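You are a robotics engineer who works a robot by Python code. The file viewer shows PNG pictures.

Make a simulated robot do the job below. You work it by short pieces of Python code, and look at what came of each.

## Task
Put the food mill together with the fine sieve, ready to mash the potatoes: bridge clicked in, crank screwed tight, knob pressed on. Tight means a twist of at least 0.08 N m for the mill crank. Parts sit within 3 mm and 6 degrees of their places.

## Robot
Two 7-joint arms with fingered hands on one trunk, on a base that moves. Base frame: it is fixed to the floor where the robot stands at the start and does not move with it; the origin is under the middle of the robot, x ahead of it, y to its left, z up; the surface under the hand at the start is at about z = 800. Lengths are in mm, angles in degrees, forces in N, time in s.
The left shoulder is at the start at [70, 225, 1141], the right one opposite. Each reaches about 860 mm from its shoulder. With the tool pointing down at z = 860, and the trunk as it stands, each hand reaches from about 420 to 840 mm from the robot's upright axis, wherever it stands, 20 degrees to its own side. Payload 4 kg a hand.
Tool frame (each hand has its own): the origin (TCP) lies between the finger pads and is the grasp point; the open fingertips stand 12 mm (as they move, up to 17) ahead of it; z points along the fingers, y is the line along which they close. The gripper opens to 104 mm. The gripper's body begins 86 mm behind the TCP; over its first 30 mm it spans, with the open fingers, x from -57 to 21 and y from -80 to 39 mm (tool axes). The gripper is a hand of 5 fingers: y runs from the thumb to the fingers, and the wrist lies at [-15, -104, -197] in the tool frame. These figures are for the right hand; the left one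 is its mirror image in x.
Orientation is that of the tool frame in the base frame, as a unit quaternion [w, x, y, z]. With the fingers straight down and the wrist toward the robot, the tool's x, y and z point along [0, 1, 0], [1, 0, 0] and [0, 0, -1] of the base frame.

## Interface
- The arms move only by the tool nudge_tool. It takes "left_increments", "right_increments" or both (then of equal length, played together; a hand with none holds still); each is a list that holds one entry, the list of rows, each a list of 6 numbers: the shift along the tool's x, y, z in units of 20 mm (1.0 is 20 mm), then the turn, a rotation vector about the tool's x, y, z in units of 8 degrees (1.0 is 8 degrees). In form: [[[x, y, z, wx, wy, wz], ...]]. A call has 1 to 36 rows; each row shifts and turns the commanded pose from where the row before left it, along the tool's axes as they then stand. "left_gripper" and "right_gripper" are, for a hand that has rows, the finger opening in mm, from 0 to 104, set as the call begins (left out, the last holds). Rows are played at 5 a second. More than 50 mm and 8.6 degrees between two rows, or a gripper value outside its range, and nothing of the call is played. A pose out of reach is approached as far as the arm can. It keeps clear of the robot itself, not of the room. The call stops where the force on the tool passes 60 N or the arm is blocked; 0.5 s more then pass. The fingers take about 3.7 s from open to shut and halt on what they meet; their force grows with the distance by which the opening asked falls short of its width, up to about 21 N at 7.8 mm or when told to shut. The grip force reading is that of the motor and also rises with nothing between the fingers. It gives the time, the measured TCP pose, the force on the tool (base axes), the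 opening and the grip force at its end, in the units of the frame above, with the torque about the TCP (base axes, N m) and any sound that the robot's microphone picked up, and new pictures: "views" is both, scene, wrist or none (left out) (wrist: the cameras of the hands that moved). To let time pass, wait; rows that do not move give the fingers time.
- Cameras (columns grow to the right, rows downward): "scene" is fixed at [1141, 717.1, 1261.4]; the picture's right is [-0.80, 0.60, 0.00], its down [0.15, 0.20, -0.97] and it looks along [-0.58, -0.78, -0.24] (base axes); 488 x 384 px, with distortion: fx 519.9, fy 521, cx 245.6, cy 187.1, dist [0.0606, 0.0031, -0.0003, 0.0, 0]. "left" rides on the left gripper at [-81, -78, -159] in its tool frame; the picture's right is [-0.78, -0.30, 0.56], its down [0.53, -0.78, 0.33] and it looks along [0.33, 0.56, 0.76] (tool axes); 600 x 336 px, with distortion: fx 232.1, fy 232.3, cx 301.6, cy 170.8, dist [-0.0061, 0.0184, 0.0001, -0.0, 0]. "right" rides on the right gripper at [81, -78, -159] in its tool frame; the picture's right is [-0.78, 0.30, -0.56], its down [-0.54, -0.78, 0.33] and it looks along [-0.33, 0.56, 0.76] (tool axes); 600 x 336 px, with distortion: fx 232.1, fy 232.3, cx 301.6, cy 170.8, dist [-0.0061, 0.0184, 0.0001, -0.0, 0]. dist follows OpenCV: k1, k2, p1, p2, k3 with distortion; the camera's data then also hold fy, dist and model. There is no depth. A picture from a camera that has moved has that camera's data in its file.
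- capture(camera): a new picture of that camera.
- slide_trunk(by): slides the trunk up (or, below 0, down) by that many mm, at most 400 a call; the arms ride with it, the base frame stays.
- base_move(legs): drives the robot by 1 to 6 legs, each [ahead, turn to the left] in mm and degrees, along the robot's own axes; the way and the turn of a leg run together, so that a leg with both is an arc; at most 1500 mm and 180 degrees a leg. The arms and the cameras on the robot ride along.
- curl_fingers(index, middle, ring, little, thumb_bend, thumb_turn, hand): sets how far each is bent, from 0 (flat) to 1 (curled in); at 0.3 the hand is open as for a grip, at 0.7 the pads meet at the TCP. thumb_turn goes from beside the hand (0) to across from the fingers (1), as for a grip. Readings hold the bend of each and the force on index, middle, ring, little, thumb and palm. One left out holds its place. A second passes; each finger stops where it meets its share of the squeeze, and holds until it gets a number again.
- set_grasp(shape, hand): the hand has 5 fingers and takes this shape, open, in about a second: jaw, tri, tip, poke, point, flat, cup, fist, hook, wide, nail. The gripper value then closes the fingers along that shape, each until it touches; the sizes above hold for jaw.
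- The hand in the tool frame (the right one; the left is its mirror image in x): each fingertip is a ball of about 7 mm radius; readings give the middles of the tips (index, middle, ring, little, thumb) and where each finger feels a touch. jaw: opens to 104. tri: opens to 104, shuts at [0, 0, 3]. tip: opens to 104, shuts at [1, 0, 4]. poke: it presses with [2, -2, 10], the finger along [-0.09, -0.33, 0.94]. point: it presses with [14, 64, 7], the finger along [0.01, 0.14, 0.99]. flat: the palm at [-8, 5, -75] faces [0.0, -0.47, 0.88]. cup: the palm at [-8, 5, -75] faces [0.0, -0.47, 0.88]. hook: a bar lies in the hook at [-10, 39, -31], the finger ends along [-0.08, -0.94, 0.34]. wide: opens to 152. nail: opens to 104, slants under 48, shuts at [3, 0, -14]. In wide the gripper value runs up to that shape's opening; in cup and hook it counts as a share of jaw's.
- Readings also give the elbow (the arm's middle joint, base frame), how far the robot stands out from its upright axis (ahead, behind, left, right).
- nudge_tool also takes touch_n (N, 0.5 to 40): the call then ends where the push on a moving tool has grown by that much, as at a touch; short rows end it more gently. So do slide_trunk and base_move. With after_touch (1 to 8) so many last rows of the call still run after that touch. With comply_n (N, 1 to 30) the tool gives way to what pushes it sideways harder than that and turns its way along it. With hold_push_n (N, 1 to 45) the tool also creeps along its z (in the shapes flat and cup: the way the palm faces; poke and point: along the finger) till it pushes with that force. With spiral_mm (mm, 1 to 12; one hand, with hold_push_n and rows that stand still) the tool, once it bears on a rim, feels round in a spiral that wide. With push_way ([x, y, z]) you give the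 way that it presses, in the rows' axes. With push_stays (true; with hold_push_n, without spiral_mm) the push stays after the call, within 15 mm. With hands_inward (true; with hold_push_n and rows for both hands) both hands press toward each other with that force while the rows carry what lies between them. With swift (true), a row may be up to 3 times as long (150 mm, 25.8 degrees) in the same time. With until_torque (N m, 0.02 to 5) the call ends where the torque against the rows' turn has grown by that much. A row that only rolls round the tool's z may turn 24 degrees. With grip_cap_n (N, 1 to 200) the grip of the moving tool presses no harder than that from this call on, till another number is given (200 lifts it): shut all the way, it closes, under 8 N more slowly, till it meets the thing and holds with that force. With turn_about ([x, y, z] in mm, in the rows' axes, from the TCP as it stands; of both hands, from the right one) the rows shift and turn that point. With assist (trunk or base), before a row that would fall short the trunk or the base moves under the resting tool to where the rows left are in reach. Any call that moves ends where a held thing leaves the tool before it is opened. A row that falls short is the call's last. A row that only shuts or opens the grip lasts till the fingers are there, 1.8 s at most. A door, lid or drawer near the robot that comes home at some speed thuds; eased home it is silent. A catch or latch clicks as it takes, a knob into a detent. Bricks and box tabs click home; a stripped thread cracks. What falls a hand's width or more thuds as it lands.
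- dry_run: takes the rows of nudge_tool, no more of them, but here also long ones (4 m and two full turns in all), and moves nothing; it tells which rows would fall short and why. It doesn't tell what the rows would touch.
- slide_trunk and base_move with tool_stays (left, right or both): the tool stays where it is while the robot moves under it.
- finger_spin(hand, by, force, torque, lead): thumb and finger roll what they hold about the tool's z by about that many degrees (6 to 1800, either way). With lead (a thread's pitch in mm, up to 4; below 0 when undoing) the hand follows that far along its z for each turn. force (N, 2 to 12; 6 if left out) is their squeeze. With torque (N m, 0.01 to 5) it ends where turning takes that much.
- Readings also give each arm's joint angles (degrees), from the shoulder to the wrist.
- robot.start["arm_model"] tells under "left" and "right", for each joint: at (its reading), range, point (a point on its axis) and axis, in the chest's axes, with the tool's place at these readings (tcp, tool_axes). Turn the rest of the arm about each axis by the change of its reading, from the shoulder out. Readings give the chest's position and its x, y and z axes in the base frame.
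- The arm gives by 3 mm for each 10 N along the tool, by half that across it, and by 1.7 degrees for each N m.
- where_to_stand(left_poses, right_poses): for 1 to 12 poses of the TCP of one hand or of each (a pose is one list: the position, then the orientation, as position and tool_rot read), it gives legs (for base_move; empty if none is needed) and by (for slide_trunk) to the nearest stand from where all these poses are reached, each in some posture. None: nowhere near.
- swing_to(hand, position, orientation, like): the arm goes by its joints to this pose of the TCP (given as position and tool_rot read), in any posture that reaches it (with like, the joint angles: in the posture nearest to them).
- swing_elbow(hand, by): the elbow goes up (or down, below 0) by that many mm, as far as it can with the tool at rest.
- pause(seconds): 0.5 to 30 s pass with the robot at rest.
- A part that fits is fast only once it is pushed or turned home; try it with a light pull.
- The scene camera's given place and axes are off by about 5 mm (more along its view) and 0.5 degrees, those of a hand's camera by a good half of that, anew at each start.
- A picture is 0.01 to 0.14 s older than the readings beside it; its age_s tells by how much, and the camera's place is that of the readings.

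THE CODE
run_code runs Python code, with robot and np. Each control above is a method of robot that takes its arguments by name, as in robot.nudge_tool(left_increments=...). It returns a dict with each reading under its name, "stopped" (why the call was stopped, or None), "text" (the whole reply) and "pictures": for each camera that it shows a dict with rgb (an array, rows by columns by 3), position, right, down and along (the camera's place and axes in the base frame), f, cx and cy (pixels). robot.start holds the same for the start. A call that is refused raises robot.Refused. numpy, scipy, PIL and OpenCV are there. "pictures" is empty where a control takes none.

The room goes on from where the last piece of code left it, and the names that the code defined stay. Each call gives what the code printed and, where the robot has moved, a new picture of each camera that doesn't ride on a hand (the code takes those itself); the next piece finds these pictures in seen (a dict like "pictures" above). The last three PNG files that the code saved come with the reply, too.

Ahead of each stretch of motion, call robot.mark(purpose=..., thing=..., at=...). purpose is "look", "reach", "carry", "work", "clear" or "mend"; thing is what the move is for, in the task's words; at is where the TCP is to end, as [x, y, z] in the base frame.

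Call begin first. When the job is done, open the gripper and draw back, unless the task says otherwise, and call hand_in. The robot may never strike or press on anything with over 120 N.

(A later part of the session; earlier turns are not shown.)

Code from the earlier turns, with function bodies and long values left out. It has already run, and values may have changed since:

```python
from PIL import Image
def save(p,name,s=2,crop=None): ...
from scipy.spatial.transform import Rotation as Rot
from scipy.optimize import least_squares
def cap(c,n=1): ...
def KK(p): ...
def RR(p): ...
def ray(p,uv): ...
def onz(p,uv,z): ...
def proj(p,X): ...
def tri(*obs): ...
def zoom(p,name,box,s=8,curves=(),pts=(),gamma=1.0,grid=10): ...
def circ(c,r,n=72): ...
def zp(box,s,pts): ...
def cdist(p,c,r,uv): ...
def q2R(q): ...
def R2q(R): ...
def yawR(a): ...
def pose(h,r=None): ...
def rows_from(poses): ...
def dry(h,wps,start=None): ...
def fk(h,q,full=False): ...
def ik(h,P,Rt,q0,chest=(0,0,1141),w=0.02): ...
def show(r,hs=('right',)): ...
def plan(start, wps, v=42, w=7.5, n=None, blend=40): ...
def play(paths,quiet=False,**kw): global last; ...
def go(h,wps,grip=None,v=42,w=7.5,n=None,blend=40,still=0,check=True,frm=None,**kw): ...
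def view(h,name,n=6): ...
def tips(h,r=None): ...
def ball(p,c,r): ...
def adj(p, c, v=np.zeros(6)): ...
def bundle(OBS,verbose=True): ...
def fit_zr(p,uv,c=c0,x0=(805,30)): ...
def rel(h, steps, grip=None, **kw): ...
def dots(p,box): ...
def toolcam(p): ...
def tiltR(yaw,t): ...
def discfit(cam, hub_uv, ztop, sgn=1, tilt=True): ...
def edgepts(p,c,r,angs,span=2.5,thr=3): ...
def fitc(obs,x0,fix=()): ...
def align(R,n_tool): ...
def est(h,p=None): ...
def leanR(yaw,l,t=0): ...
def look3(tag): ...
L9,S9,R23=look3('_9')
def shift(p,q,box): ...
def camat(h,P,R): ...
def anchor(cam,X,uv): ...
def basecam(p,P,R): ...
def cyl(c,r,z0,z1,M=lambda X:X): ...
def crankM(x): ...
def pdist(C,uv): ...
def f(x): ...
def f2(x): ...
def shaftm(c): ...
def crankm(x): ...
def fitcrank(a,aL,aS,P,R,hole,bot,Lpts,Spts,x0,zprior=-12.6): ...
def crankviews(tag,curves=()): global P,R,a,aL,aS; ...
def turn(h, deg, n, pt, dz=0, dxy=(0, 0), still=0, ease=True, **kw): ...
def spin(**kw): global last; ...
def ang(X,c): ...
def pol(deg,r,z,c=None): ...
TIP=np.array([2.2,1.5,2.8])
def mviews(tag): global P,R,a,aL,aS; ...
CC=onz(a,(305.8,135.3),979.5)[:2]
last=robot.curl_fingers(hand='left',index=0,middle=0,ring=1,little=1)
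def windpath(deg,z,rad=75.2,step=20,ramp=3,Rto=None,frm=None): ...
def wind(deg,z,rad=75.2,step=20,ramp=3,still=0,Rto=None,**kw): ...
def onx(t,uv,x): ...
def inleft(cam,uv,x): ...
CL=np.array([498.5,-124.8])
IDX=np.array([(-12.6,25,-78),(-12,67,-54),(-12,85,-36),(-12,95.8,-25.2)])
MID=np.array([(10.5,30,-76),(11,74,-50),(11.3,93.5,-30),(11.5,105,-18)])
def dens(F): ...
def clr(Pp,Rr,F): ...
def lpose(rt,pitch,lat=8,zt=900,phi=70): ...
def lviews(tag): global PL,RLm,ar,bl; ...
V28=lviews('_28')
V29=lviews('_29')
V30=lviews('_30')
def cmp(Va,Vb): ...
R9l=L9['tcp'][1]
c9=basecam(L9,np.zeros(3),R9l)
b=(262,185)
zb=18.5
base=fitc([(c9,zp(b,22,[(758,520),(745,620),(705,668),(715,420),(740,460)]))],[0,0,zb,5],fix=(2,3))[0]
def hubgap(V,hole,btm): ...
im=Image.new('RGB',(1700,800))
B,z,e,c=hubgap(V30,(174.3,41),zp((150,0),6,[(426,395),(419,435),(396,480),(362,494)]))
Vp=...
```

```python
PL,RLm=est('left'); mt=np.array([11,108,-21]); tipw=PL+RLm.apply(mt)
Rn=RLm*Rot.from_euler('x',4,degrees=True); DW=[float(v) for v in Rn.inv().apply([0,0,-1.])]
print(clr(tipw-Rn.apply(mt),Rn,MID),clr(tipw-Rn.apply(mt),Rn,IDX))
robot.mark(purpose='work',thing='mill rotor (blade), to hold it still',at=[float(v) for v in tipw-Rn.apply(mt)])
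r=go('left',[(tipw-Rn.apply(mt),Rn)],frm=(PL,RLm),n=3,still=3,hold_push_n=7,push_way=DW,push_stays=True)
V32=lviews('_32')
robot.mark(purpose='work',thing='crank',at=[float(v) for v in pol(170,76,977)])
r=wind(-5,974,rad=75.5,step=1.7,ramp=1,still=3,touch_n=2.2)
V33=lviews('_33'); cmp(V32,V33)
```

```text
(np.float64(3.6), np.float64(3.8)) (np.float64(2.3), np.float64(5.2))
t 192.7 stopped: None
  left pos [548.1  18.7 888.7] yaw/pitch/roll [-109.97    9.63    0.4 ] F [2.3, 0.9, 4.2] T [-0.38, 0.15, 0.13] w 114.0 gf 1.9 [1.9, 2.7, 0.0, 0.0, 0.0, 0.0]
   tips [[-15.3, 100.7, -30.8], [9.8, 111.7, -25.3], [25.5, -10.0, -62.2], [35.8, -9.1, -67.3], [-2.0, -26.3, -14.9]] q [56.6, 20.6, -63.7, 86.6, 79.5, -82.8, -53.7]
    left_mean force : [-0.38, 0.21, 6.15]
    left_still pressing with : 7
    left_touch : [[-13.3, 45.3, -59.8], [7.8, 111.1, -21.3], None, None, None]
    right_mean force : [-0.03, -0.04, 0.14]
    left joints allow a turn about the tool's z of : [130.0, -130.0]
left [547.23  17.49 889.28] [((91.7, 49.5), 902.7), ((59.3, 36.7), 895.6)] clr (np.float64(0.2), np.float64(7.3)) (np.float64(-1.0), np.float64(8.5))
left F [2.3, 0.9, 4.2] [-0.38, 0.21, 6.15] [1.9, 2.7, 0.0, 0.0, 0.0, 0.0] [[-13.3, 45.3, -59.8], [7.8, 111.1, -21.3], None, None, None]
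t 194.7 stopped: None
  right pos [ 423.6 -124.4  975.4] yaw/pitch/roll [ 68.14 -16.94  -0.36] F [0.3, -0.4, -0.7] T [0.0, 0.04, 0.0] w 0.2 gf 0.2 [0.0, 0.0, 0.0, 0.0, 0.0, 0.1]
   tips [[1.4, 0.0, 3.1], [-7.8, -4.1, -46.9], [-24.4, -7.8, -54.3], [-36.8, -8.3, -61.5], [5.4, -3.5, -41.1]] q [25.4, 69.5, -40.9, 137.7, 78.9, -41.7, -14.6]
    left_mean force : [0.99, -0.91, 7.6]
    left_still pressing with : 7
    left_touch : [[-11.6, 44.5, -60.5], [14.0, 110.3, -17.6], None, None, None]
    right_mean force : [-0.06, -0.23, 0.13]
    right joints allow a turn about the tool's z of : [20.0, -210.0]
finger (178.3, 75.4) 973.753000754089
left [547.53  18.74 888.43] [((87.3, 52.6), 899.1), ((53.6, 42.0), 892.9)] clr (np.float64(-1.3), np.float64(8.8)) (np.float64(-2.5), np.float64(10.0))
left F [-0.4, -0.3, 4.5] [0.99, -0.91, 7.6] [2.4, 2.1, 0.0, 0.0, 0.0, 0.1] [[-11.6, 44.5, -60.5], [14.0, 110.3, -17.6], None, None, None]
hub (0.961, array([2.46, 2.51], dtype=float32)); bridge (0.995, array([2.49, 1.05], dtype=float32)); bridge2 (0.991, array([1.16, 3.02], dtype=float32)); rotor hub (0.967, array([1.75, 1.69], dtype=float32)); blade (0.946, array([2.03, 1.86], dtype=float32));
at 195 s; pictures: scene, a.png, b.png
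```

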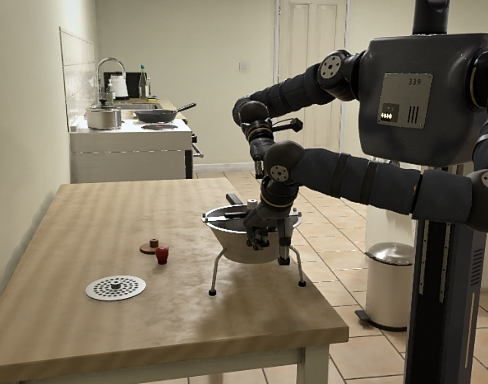

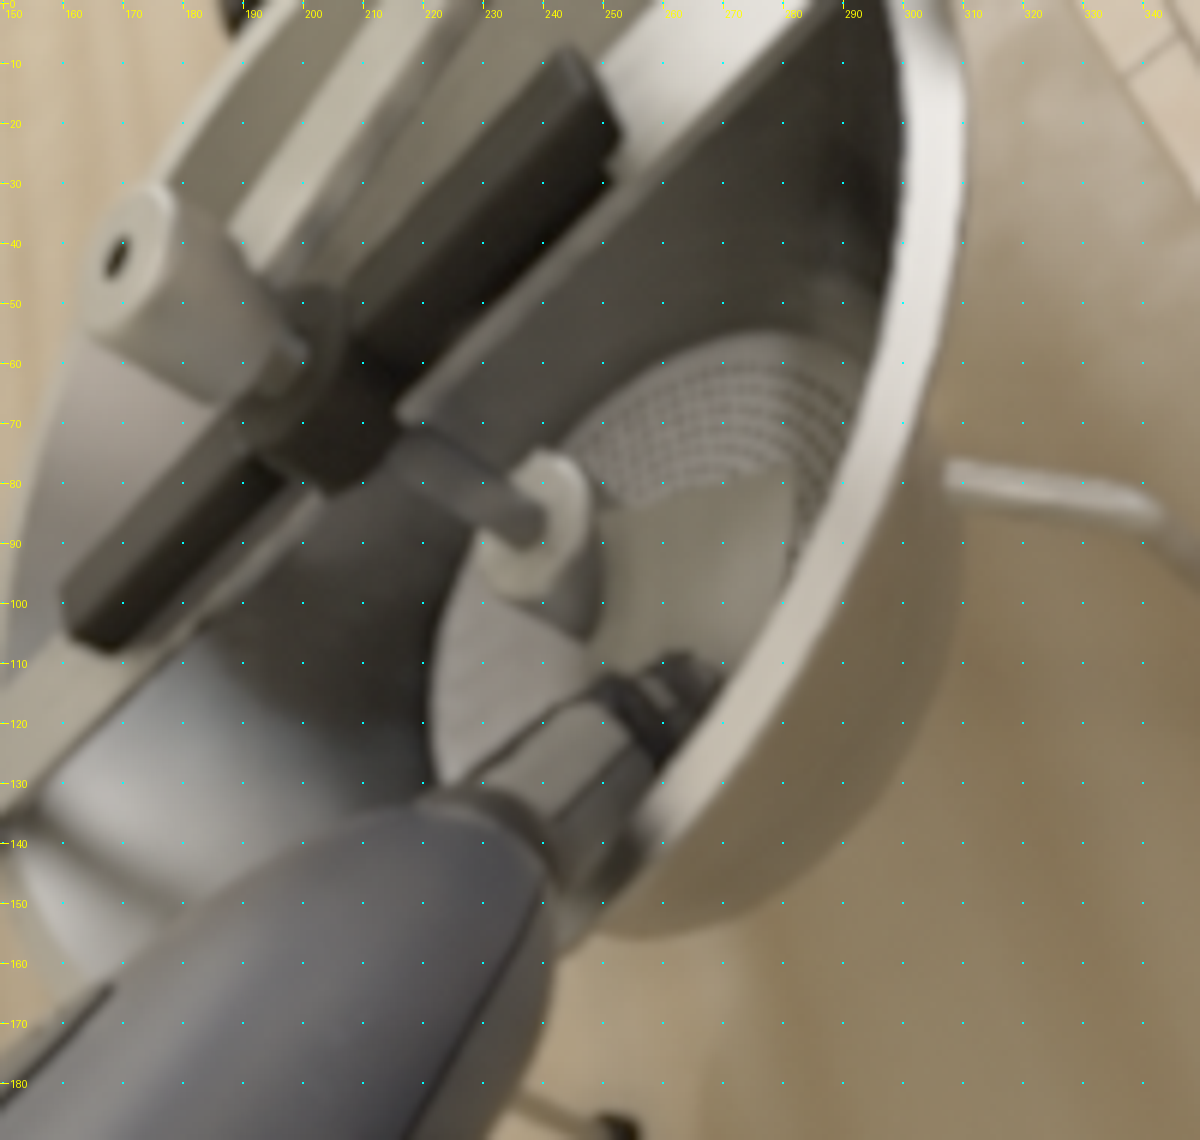

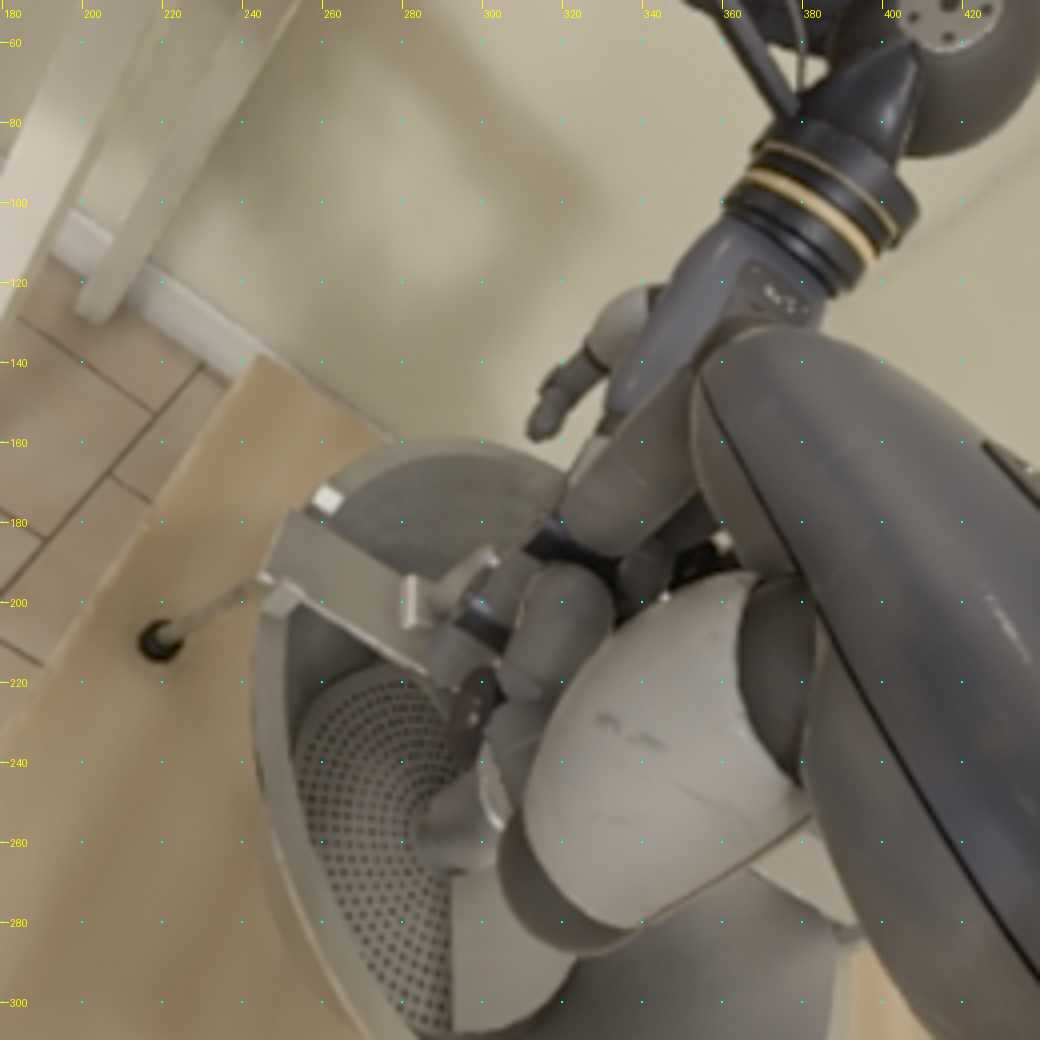

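```python
V0=lviews('t0')
l,s_,r_=V0
Image.fromarray(s_['rgb'].astype(np.uint8)).resize((976,768),Image.BICUBIC).save('c.png')
```

```text
left [547.53  18.74 888.43] [((87.3, 52.6), 899.1), ((53.6, 42.0), 892.9)] clr (np.float64(-1.3), np.float64(8.8)) (np.float64(-2.5), np.float64(10.0))
left F [-0.4, -0.3, 4.5] [0.99, -0.91, 7.6] [2.4, 2.1, 0.0, 0.0, 0.0, 0.1] [[-11.6, 44.5, -60.5], [14.0, 110.3, -17.6], None, None, None]
at 195 s; pictures: a.png, b.png, c.png
```

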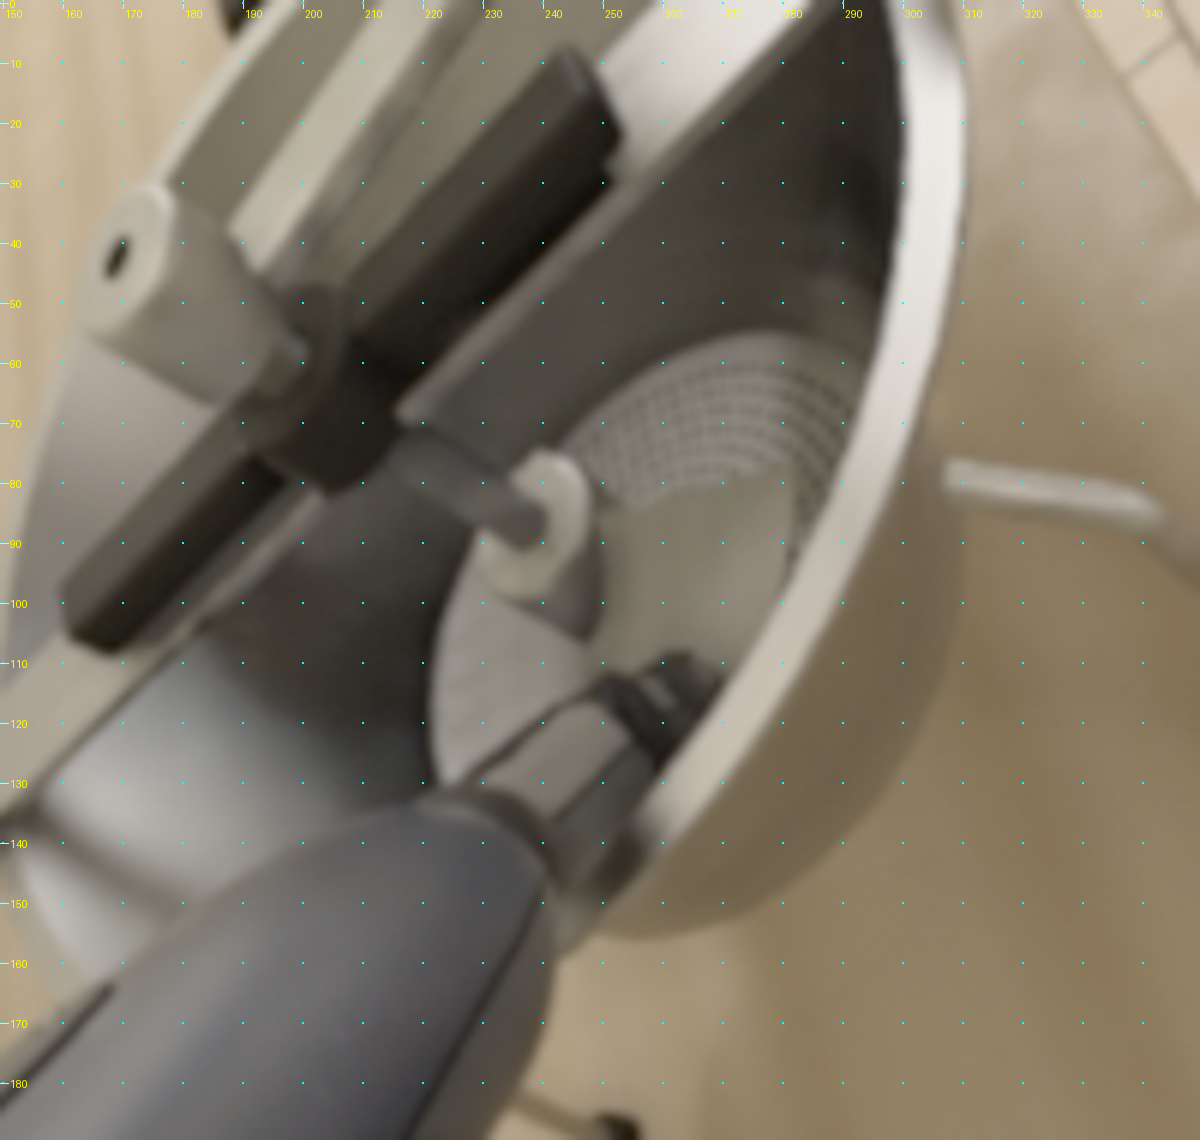

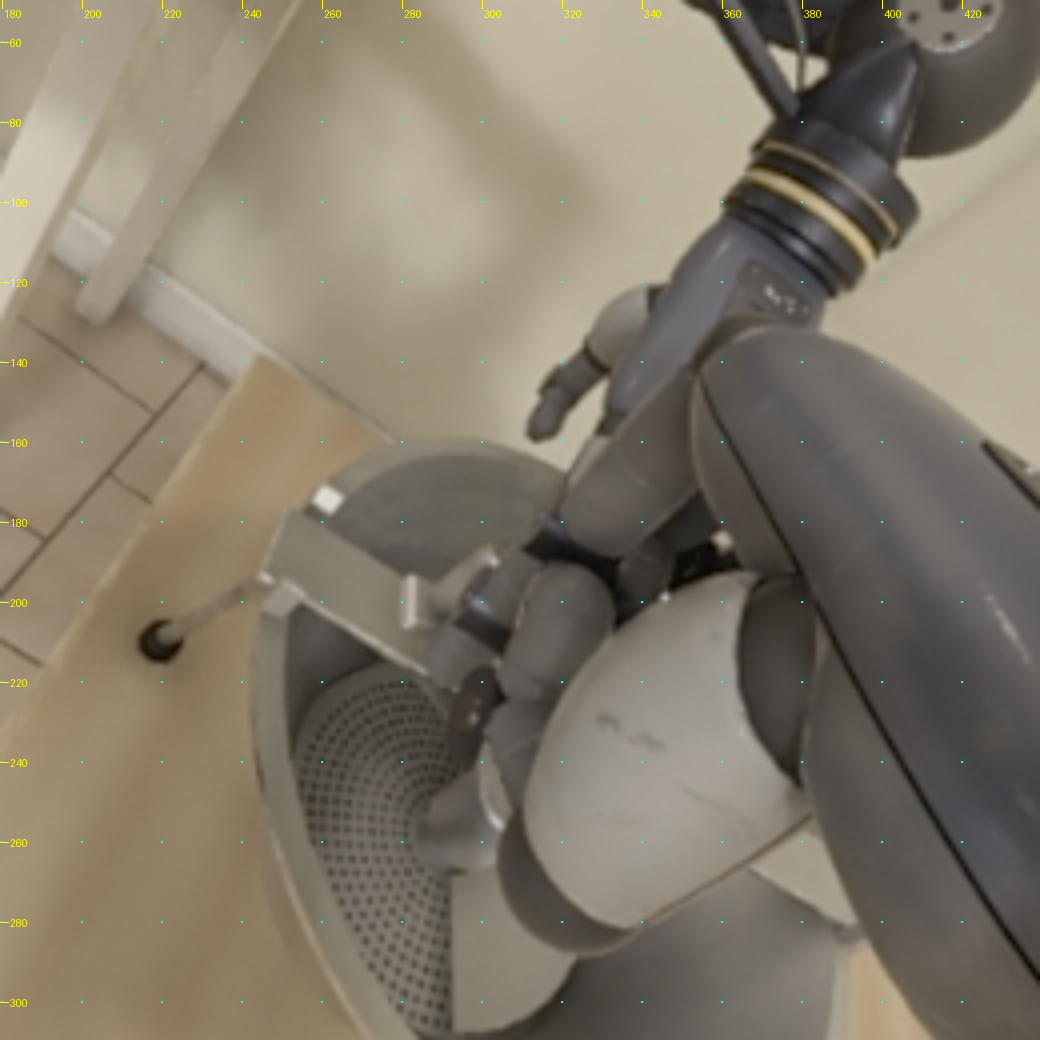

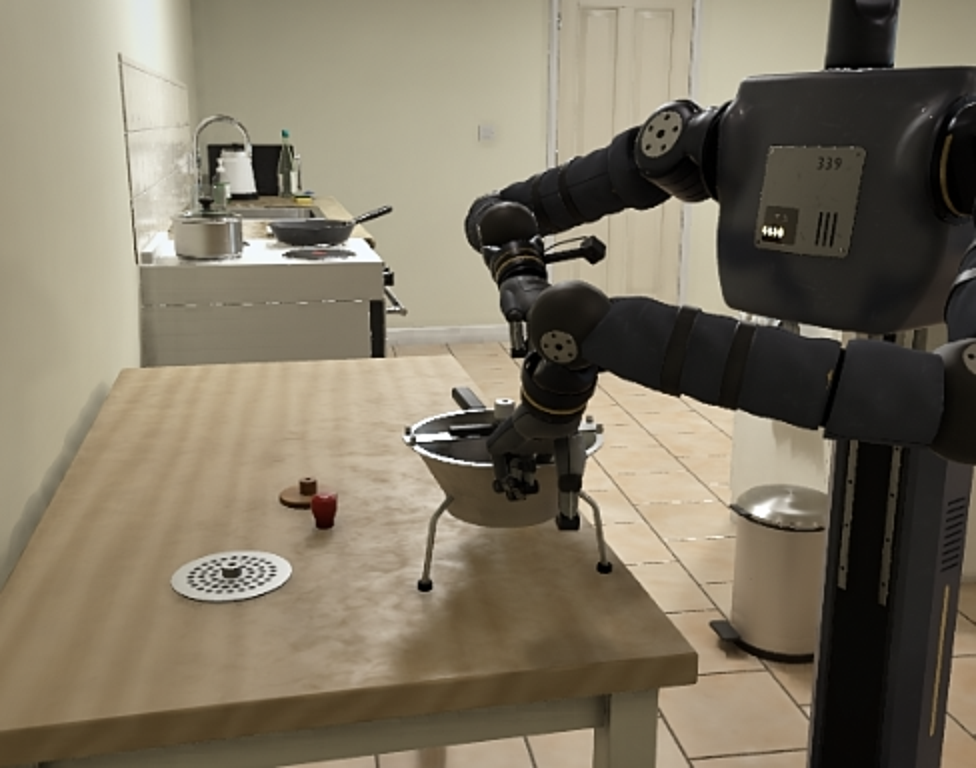

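```python
P,R=est('right')
robot.mark(purpose='work',thing='mill crank',at=list(pol(153,75.5,974)-R.apply(TIP)))
r=wind(-25,974,rad=75.5,step=3,ramp=2,still=3,touch_n=2.4)
print(r.get('right_mean force'),r.get('right_touch'))
V1=lviews('t1'); cmp(V0,V1)
```

```text
t 197.8 stopped: None
  right pos [430.3 -93.4 975.8] yaw/pitch/roll [ 68.14 -16.94  -0.36] F [-0.1, -1.2, -0.5] T [-0.03, -0.02, 0.0] w 0.2 gf 0.0 [0.7, 0.0, 0.0, 0.0, 0.0, 0.1]
   tips [[1.7, -0.7, 2.7], [-7.8, -4.1, -46.9], [-24.4, -7.8, -54.3], [-36.8, -8.3, -61.5], [5.4, -3.5, -41.1]] q [28.9, 60.9, -43.2, 137.1, 71.1, -47.7, -7.7]
    left_mean force : [-0.04, 0.47, 7.48]
    left_still pressing with : 7
    left_touch : [[-13.3, 43.3, -58.2], [11.0, 107.9, -16.4], None, None, None]
    right_mean force : [0.0, -0.4, 0.13]
    right_touch : [[2.0, 5.6, 2.9], None, None, None, None]
    right joints allow a turn about the tool's z of : [20.0, -210.0]
finger (154.3, 76.2) 974.103000754089
[0.0, -0.4, 0.13] [[2.0, 5.6, 2.9], None, None, None, None]
left [546.94  17.09 889.23] [((89.2, 54.9), 897.6), ((59.9, 41.7), 891.9)] clr (np.float64(0.5), np.float64(7.0)) (np.float64(-0.7), np.float64(8.2))
left F [-0.3, -0.6, 8.6] [-0.04, 0.47, 7.48] [5.2, 5.3, 0.0, 0.0, 0.0, 0.0] [[-13.3, 43.3, -58.2], [11.0, 107.9, -16.4], None, None, None]
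hub (0.978, array([0.54, 1.49], dtype=float32)); bridge (0.957, array([0.07, 1.43], dtype=float32)); bridge2 (0.996, array([0.19, 1.79], dtype=float32)); rotor hub (0.961, array([0.15, 1.44], dtype=float32)); blade (0.977, array([0.12, 0.89], dtype=float32));
at 198 s; pictures: scene, a.png, b.png
```

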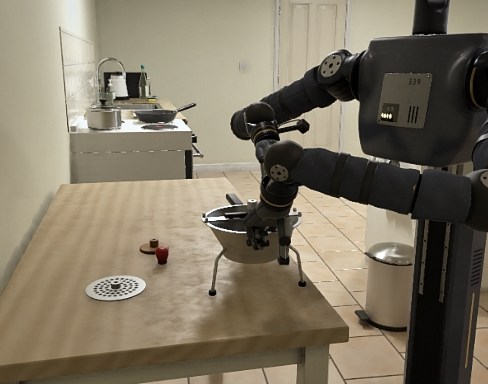

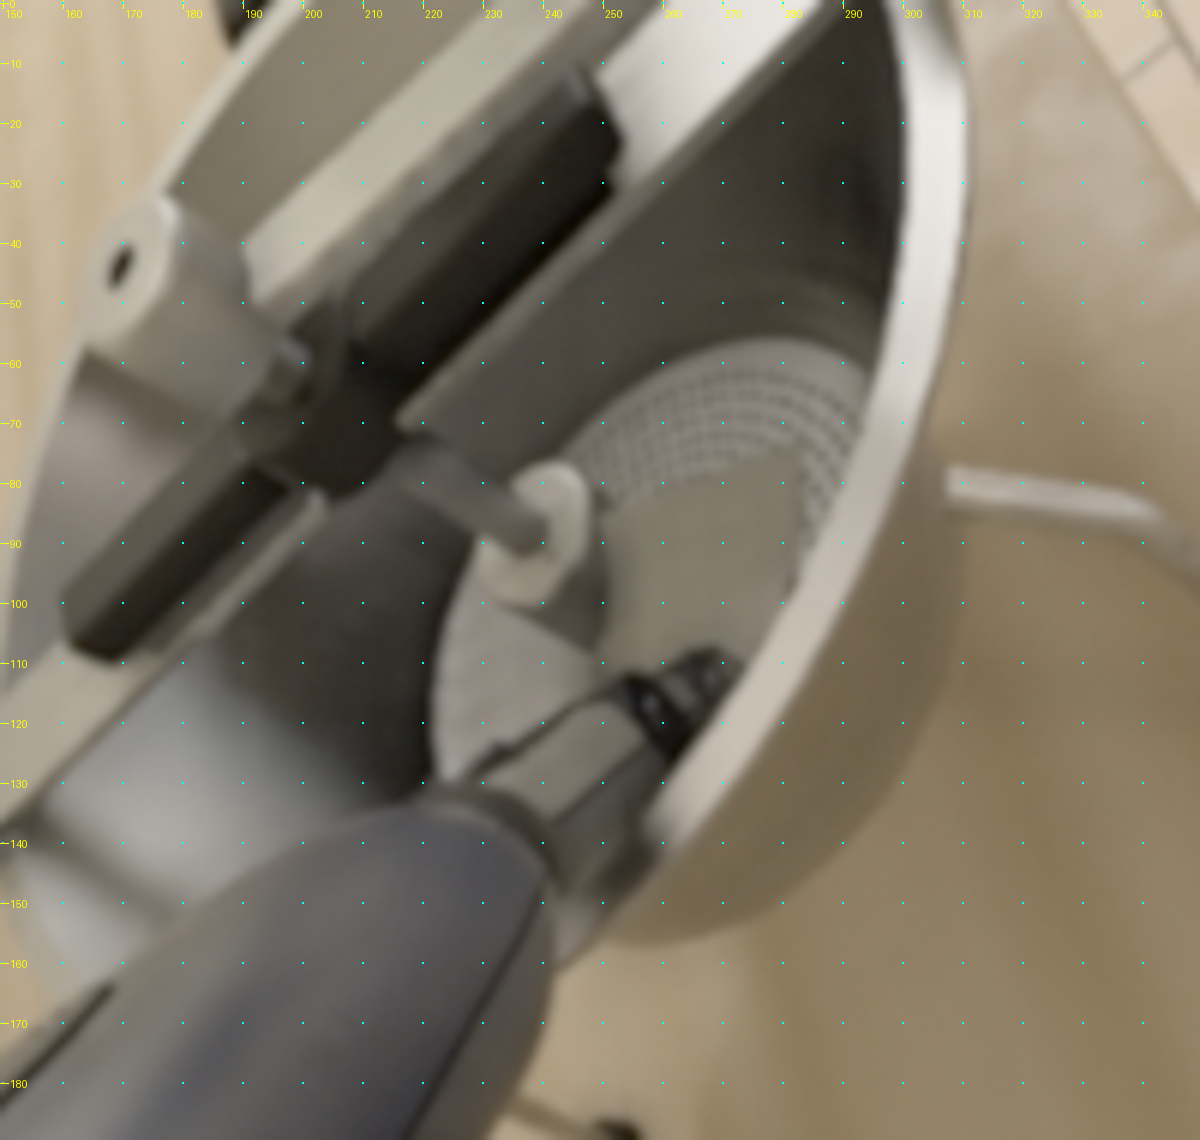

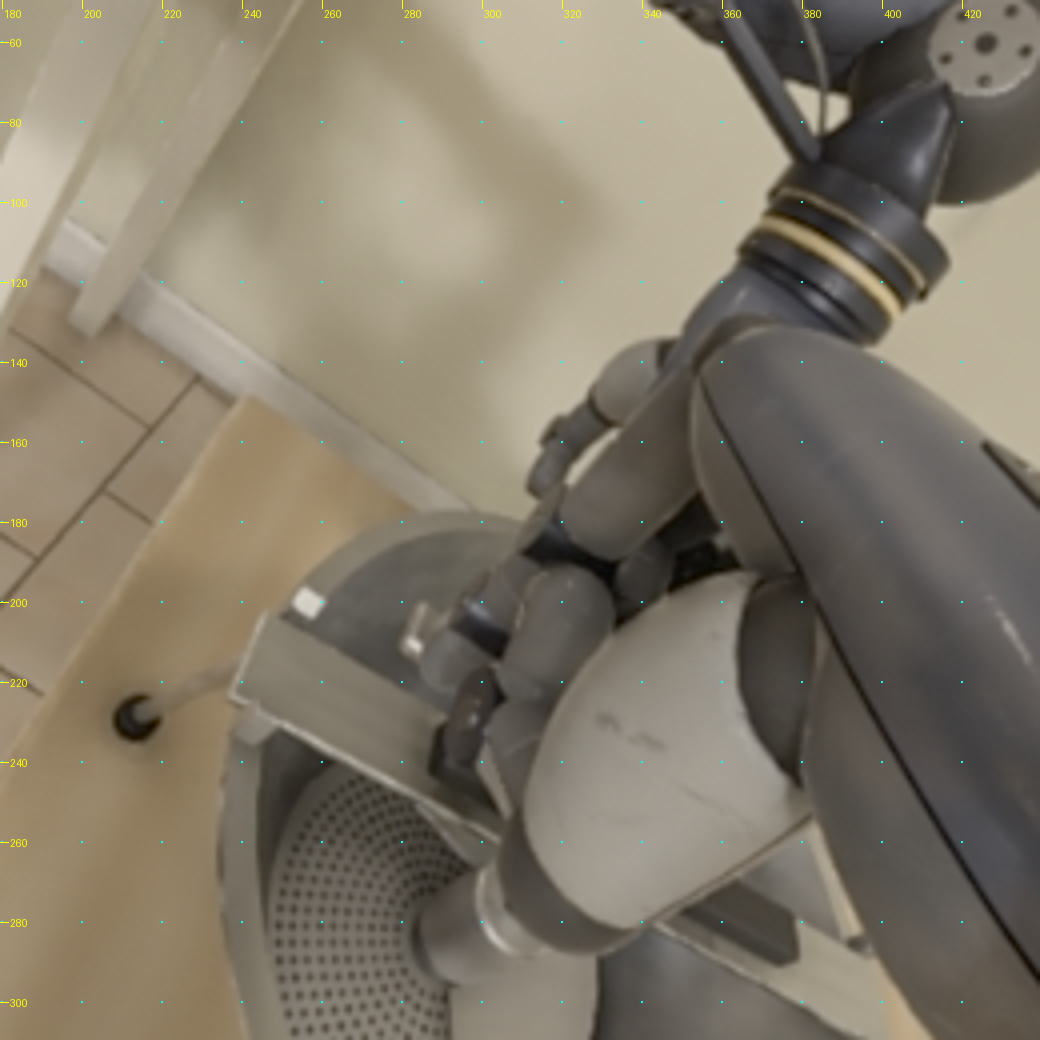

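```python
P,R=est('right')
robot.mark(purpose='work',thing='mill crank',at=list(pol(134,75.5,974)-R.apply(TIP)))
r=wind(-20,974,rad=75.5,step=3,ramp=2,still=3,touch_n=2.2)
print(r.get('right_mean force'),r.get('right_touch'))
V2=lviews('t2'); cmp(V1,V2)
```

```text
t 200.3 stopped: stopped in row 10 (right hand): the force on the tool changed by as much as was asked; the commanded pose now lies on the row's line, as far along as the tool got
  right pos [447.  -72.9 976.4] yaw/pitch/roll [ 68.02 -16.94  -0.35] F [-0.1, -2.9, -0.2] T [0.0, 0.0, 0.0] w 0.2 gf 0.0 [2.5, 0.1, 0.0, 0.0, 0.0, 0.0]
   tips [[1.6, 1.0, 3.0], [-7.8, -4.1, -46.9], [-24.4, -7.8, -54.3], [-36.8, -8.3, -61.5], [5.4, -3.5, -41.1]] q [32.3, 54.4, -45.1, 134.2, 67.9, -51.6, -5.6]
    left_mean force : [3.34, -2.35, 7.96]
    left_still pressing with : 7
    left_touch : [[-11.2, 99.5, -22.8], [10.6, 110.6, -18.8], None, None, None]
    right_mean force : [-0.31, -2.34, -0.19]
    right_touch : [[0.6, 8.1, 3.0], None, None, None, None]
    right joints allow a turn about the tool's z of : [30.0, -210.0]
    stopped in row 10 (right hand) : the force on the tool changed by as much as was asked; the commanded pose now lies on the row's line, as far along as the tool got
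finger (134.1, 74.3) 973.6386027518872
[-0.31, -2.34, -0.19] [[0.6, 8.1, 3.0], None, None, None, None]
left [548.86  16.57 887.97] [((82.8, 50.0), 897.0), ((53.8, 38.8), 893.8)] clr (np.float64(-0.8), np.float64(8.3)) (np.float64(-1.5), np.float64(9.0))
left F [2.3, -1.1, 7.2] [3.34, -2.35, 7.96] [4.9, 2.9, 0.1, 0.1, 0.0, 0.1] [[-11.2, 99.5, -22.8], [10.6, 110.6, -18.8], None, None, None]
hub (0.987, array([ 0.05, -4.83], dtype=float32)); bridge (0.935, array([ 0.12, -3.43], dtype=float32)); bridge2 (0.954, array([ 2.8, -5.3], dtype=float32)); rotor hub (0.971, array([ 1.64, -3.41], dtype=float32)); blade (0.962, array([ 1.62, -3.48], dtype=float32));
at 200 s; pictures: scene, a.png, b.png
```

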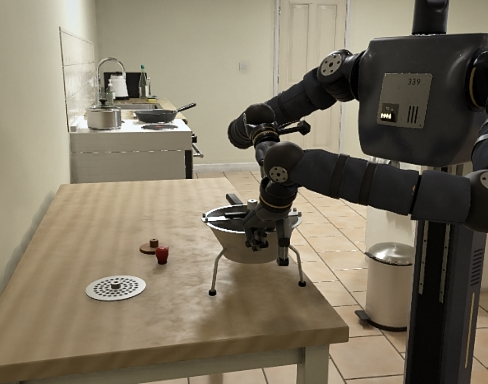

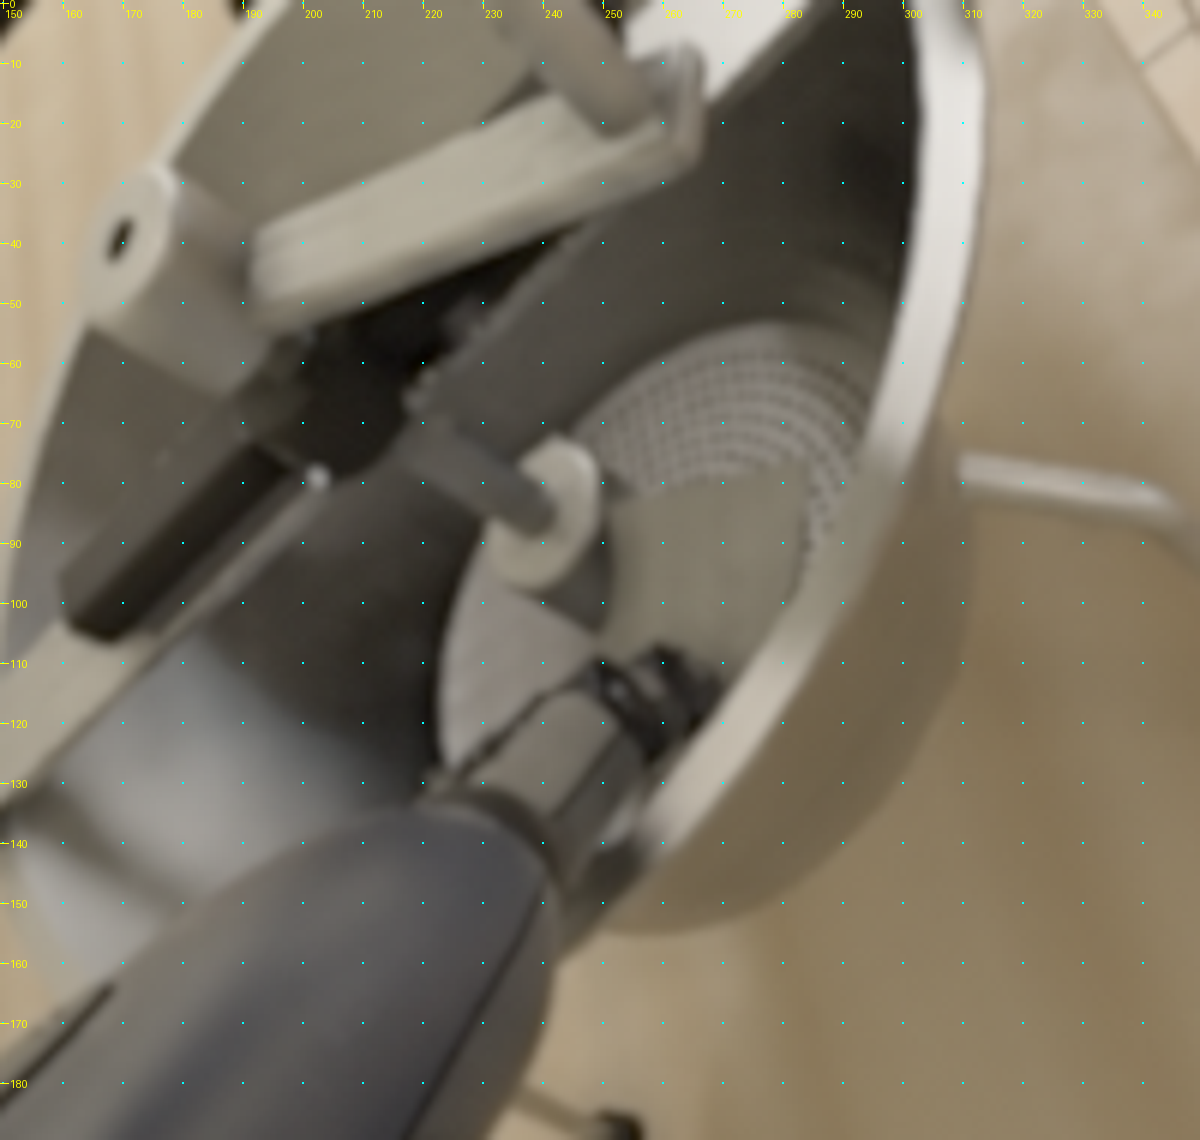

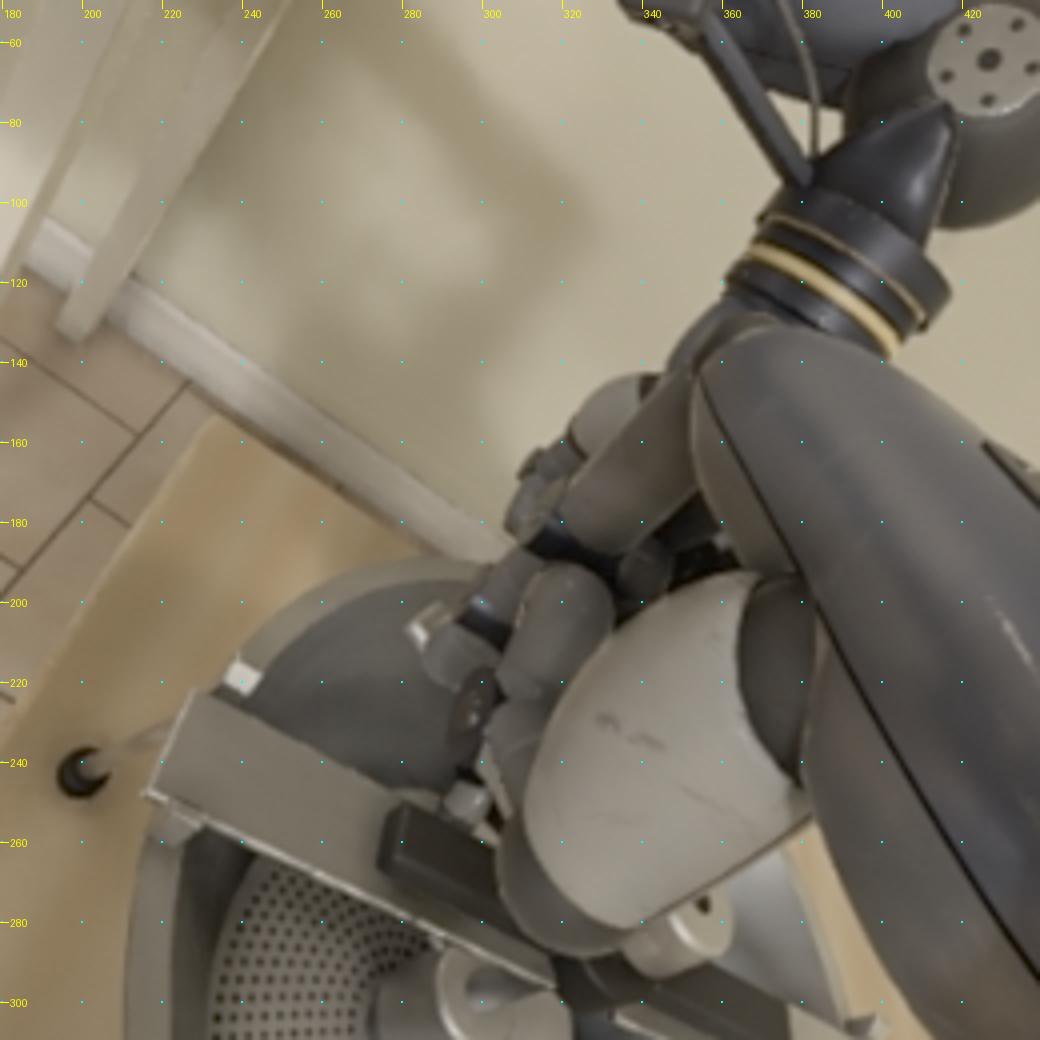

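```python
def twist(r):
    P,R=est('right'); t=r['right_touch'][0] if r.get('right_touch') else None
    c=P+R.apply(t if t is not None else TIP); F=-np.array(r['right_mean force']); d=(c[:2]-CC[:2])/1000
    return d[0]*F[1]-d[1]*F[0], c, F
print(twist(r))
P,R=est('right')
robot.mark(purpose='work',thing='mill crank',at=list(pol(129,77,974)-R.apply(TIP)))
r=wind(-5,974,rad=77,step=2,ramp=2,still=4,touch_n=1.8)
print(twist(r))
V3=lviews('t3'); cmp(V2,V3)
print(shift(V0[1],V3[1],(200,270,225,300)),shift(V0[1],V3[1],(292,265,312,292)))
```

```text
(np.float64(-0.13015775766862414), array([450.14, -65.77, 975.38]), array([0.31, 2.34, 0.19]))
t 201.7 stopped: stopped in row 4 (right hand): the force on the tool changed by as much as was asked; the commanded pose now lies on the row's line, as far along as the tool got
  right pos [449.  -68.5 976.8] yaw/pitch/roll [ 68.14 -16.94  -0.36] F [-0.7, -0.3, 0.2] T [-0.02, -0.03, 0.03] w 0.2 gf 0.0 [0.6, 0.0, 0.0, 0.0, 0.0, 0.0]
   tips [[1.8, 1.8, 4.2], [-7.8, -4.1, -46.9], [-24.4, -7.8, -54.3], [-36.8, -8.3, -61.5], [5.4, -3.5, -41.1]] q [32.8, 53.3, -45.5, 133.9, 67.2, -52.2, -4.9]
    left_still pressing with : 7
    left_touch : [[-11.0, 41.9, -62.1], [11.7, 113.0, -22.5], None, None, None]
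    right_touch : [[-1.6, 8.9, 2.9], None, None, None, None]
    right joints allow a turn about the tool's z of : [30.0, -210.0]
    stopped in row 4 (right hand) : the force on the tool changed by as much as was asked; the commanded pose now lies on the row's line, as far along as the tool got
finger (130.7, 77.3) 975.053000754089
Traceback (most recent call last):
  File "code87", line 9, in <module>
    print(twist(r))
          ~~~~~^^^
  File "code87", line 3, in twist
    c=P+R.apply(t if t is not None else TIP); F=-np.array(r['right_mean force']); d=(c[:2]-CC[:2])/1000
                                                          ~^^^^^^^^^^^^^^^^^^^^
KeyError: 'right_mean force'
at 202 s; pictures: scene
```

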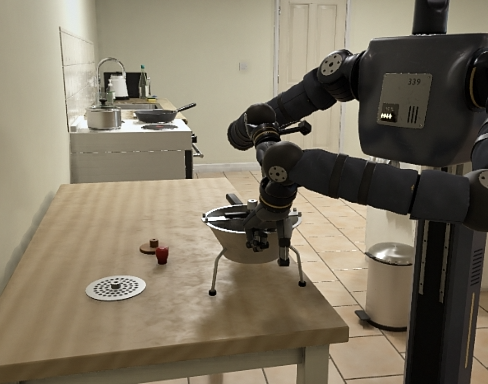

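```python
print(r['text'])
V3=lviews('t3'); cmp(V2,V3)
print(shift(V0[1],V3[1],(200,270,225,300)),shift(V0[1],V3[1],(292,265,312,292)))
im=Image.new('RGB',(1800,1000))
for i,V in enumerate((V1,V2,V3)):
    im.paste(zoom(V[0],None,(190,0,310,200),5,gamma=.6),(600*i,0))
im.save('c.png')
```

```text
time_s: 201.7
left_position: [547.0, 17.8, 886.1]
left_tool_rot: [-0.088, 0.981, -0.17, 0.015]
left_contact_force: [0.8, -1.2, 5.6]
left_still pressing with: 7
left_torque: [-0.49, 0.15, 0.07]
left_gripper_width: 116.4
left_finger_force: 2.9
left_shape: fingers
left_bend: [0.0, 0.0, 1.0, 1.0, 0.46, 1.0]
left_finger forces: [0.9, 4.6, 0.0, 0.0, 0.1, 0.1]
left_fingertips: [[-11.5, 104.0, -35.1], [13.2, 112.3, -27.6], [25.5, -10.0, -62.2], [35.8, -9.1, -67.3], [-2.0, -26.3, -14.9]]
left_touch: [[-11.0, 41.9, -62.1], [11.7, 113.0, -22.5], -, -, -]
left_joint angles: [56.7, 20.1, -64.1, 86.2, 79.1, -83.1, -53.2]
left_elbow: [399.5, 323.1, 1058.7]
right_position: [449.0, -68.5, 976.8]
right_tool_rot: [0.031, 0.188, 0.971, 0.144]
right_contact_force: [-0.7, -0.3, 0.2]
right_torque: [-0.02, -0.03, 0.03]
right_gripper_width: 0.2
right_finger_force: 0.0
right_shape: poke
right_bend: [0.7, 0.93, 0.95, 0.96, 1.0, 1.0]
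right_finger forces: [0.6, 0.0, 0.0, 0.0, 0.0, 0.0]
right_fingertips: [[1.8, 1.8, 4.2], [-7.8, -4.1, -46.9], [-24.4, -7.8, -54.3], [-36.8, -8.3, -61.5], [5.4, -3.5, -41.1]]
right_touch: [[-1.6, 8.9, 2.9], -, -, -, -]
right_joint angles: [32.8, 53.3, -45.5, 133.9, 67.2, -52.2, -4.9]
right_elbow: [254.2, -481.8, 1057.0]
right joints allow a turn about the tool's z of: [30.0, -210.0]
trunk travel left (down, up): [-721.0, 219.0]
robot x, y, heading: [58.9, 1.8, 0.1]
stands out: [581.0, 270.0, 398.0, 557.0]
chest position: [60.8, -0.3, 1226.0]
chest axes: [[1.0, 0.0017, 0.0003], [-0.0017, 1.0, 0.0003], [-0.0003, -0.0003, 1.0]]
stopped in row 4 (right hand): the force on the tool changed by as much as was asked; the commanded pose now lies on the row's line, as far along as the tool got
left [547.45  17.72 886.16] [((87.9, 44.2), 902.2), ((52.5, 37.0), 893.3)] clr (np.float64(-2.6), np.float64(10.0)) (np.float64(-3.5), np.float64(11.0))
left F [0.8, -1.2, 5.6] None [0.9, 4.6, 0.0, 0.0, 0.1, 0.1] [[-11.0, 41.9, -62.1], [11.7, 113.0, -22.5], None, None, None]
hub (0.998, array([-5.83, -1.91], dtype=float32)); bridge (0.97, array([-5.43, -0.89], dtype=float32)); bridge2 (0.958, array([-4.23, -1.01], dtype=float32)); rotor hub (0.979, array([-4.57, -1.44], dtype=float32)); blade -; 
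(0.995, array([0.08, 0.02], dtype=float32)) (0.992, array([0.09, 0.15], dtype=float32))
at 202 s; pictures: a.png, b.png, c.png
```

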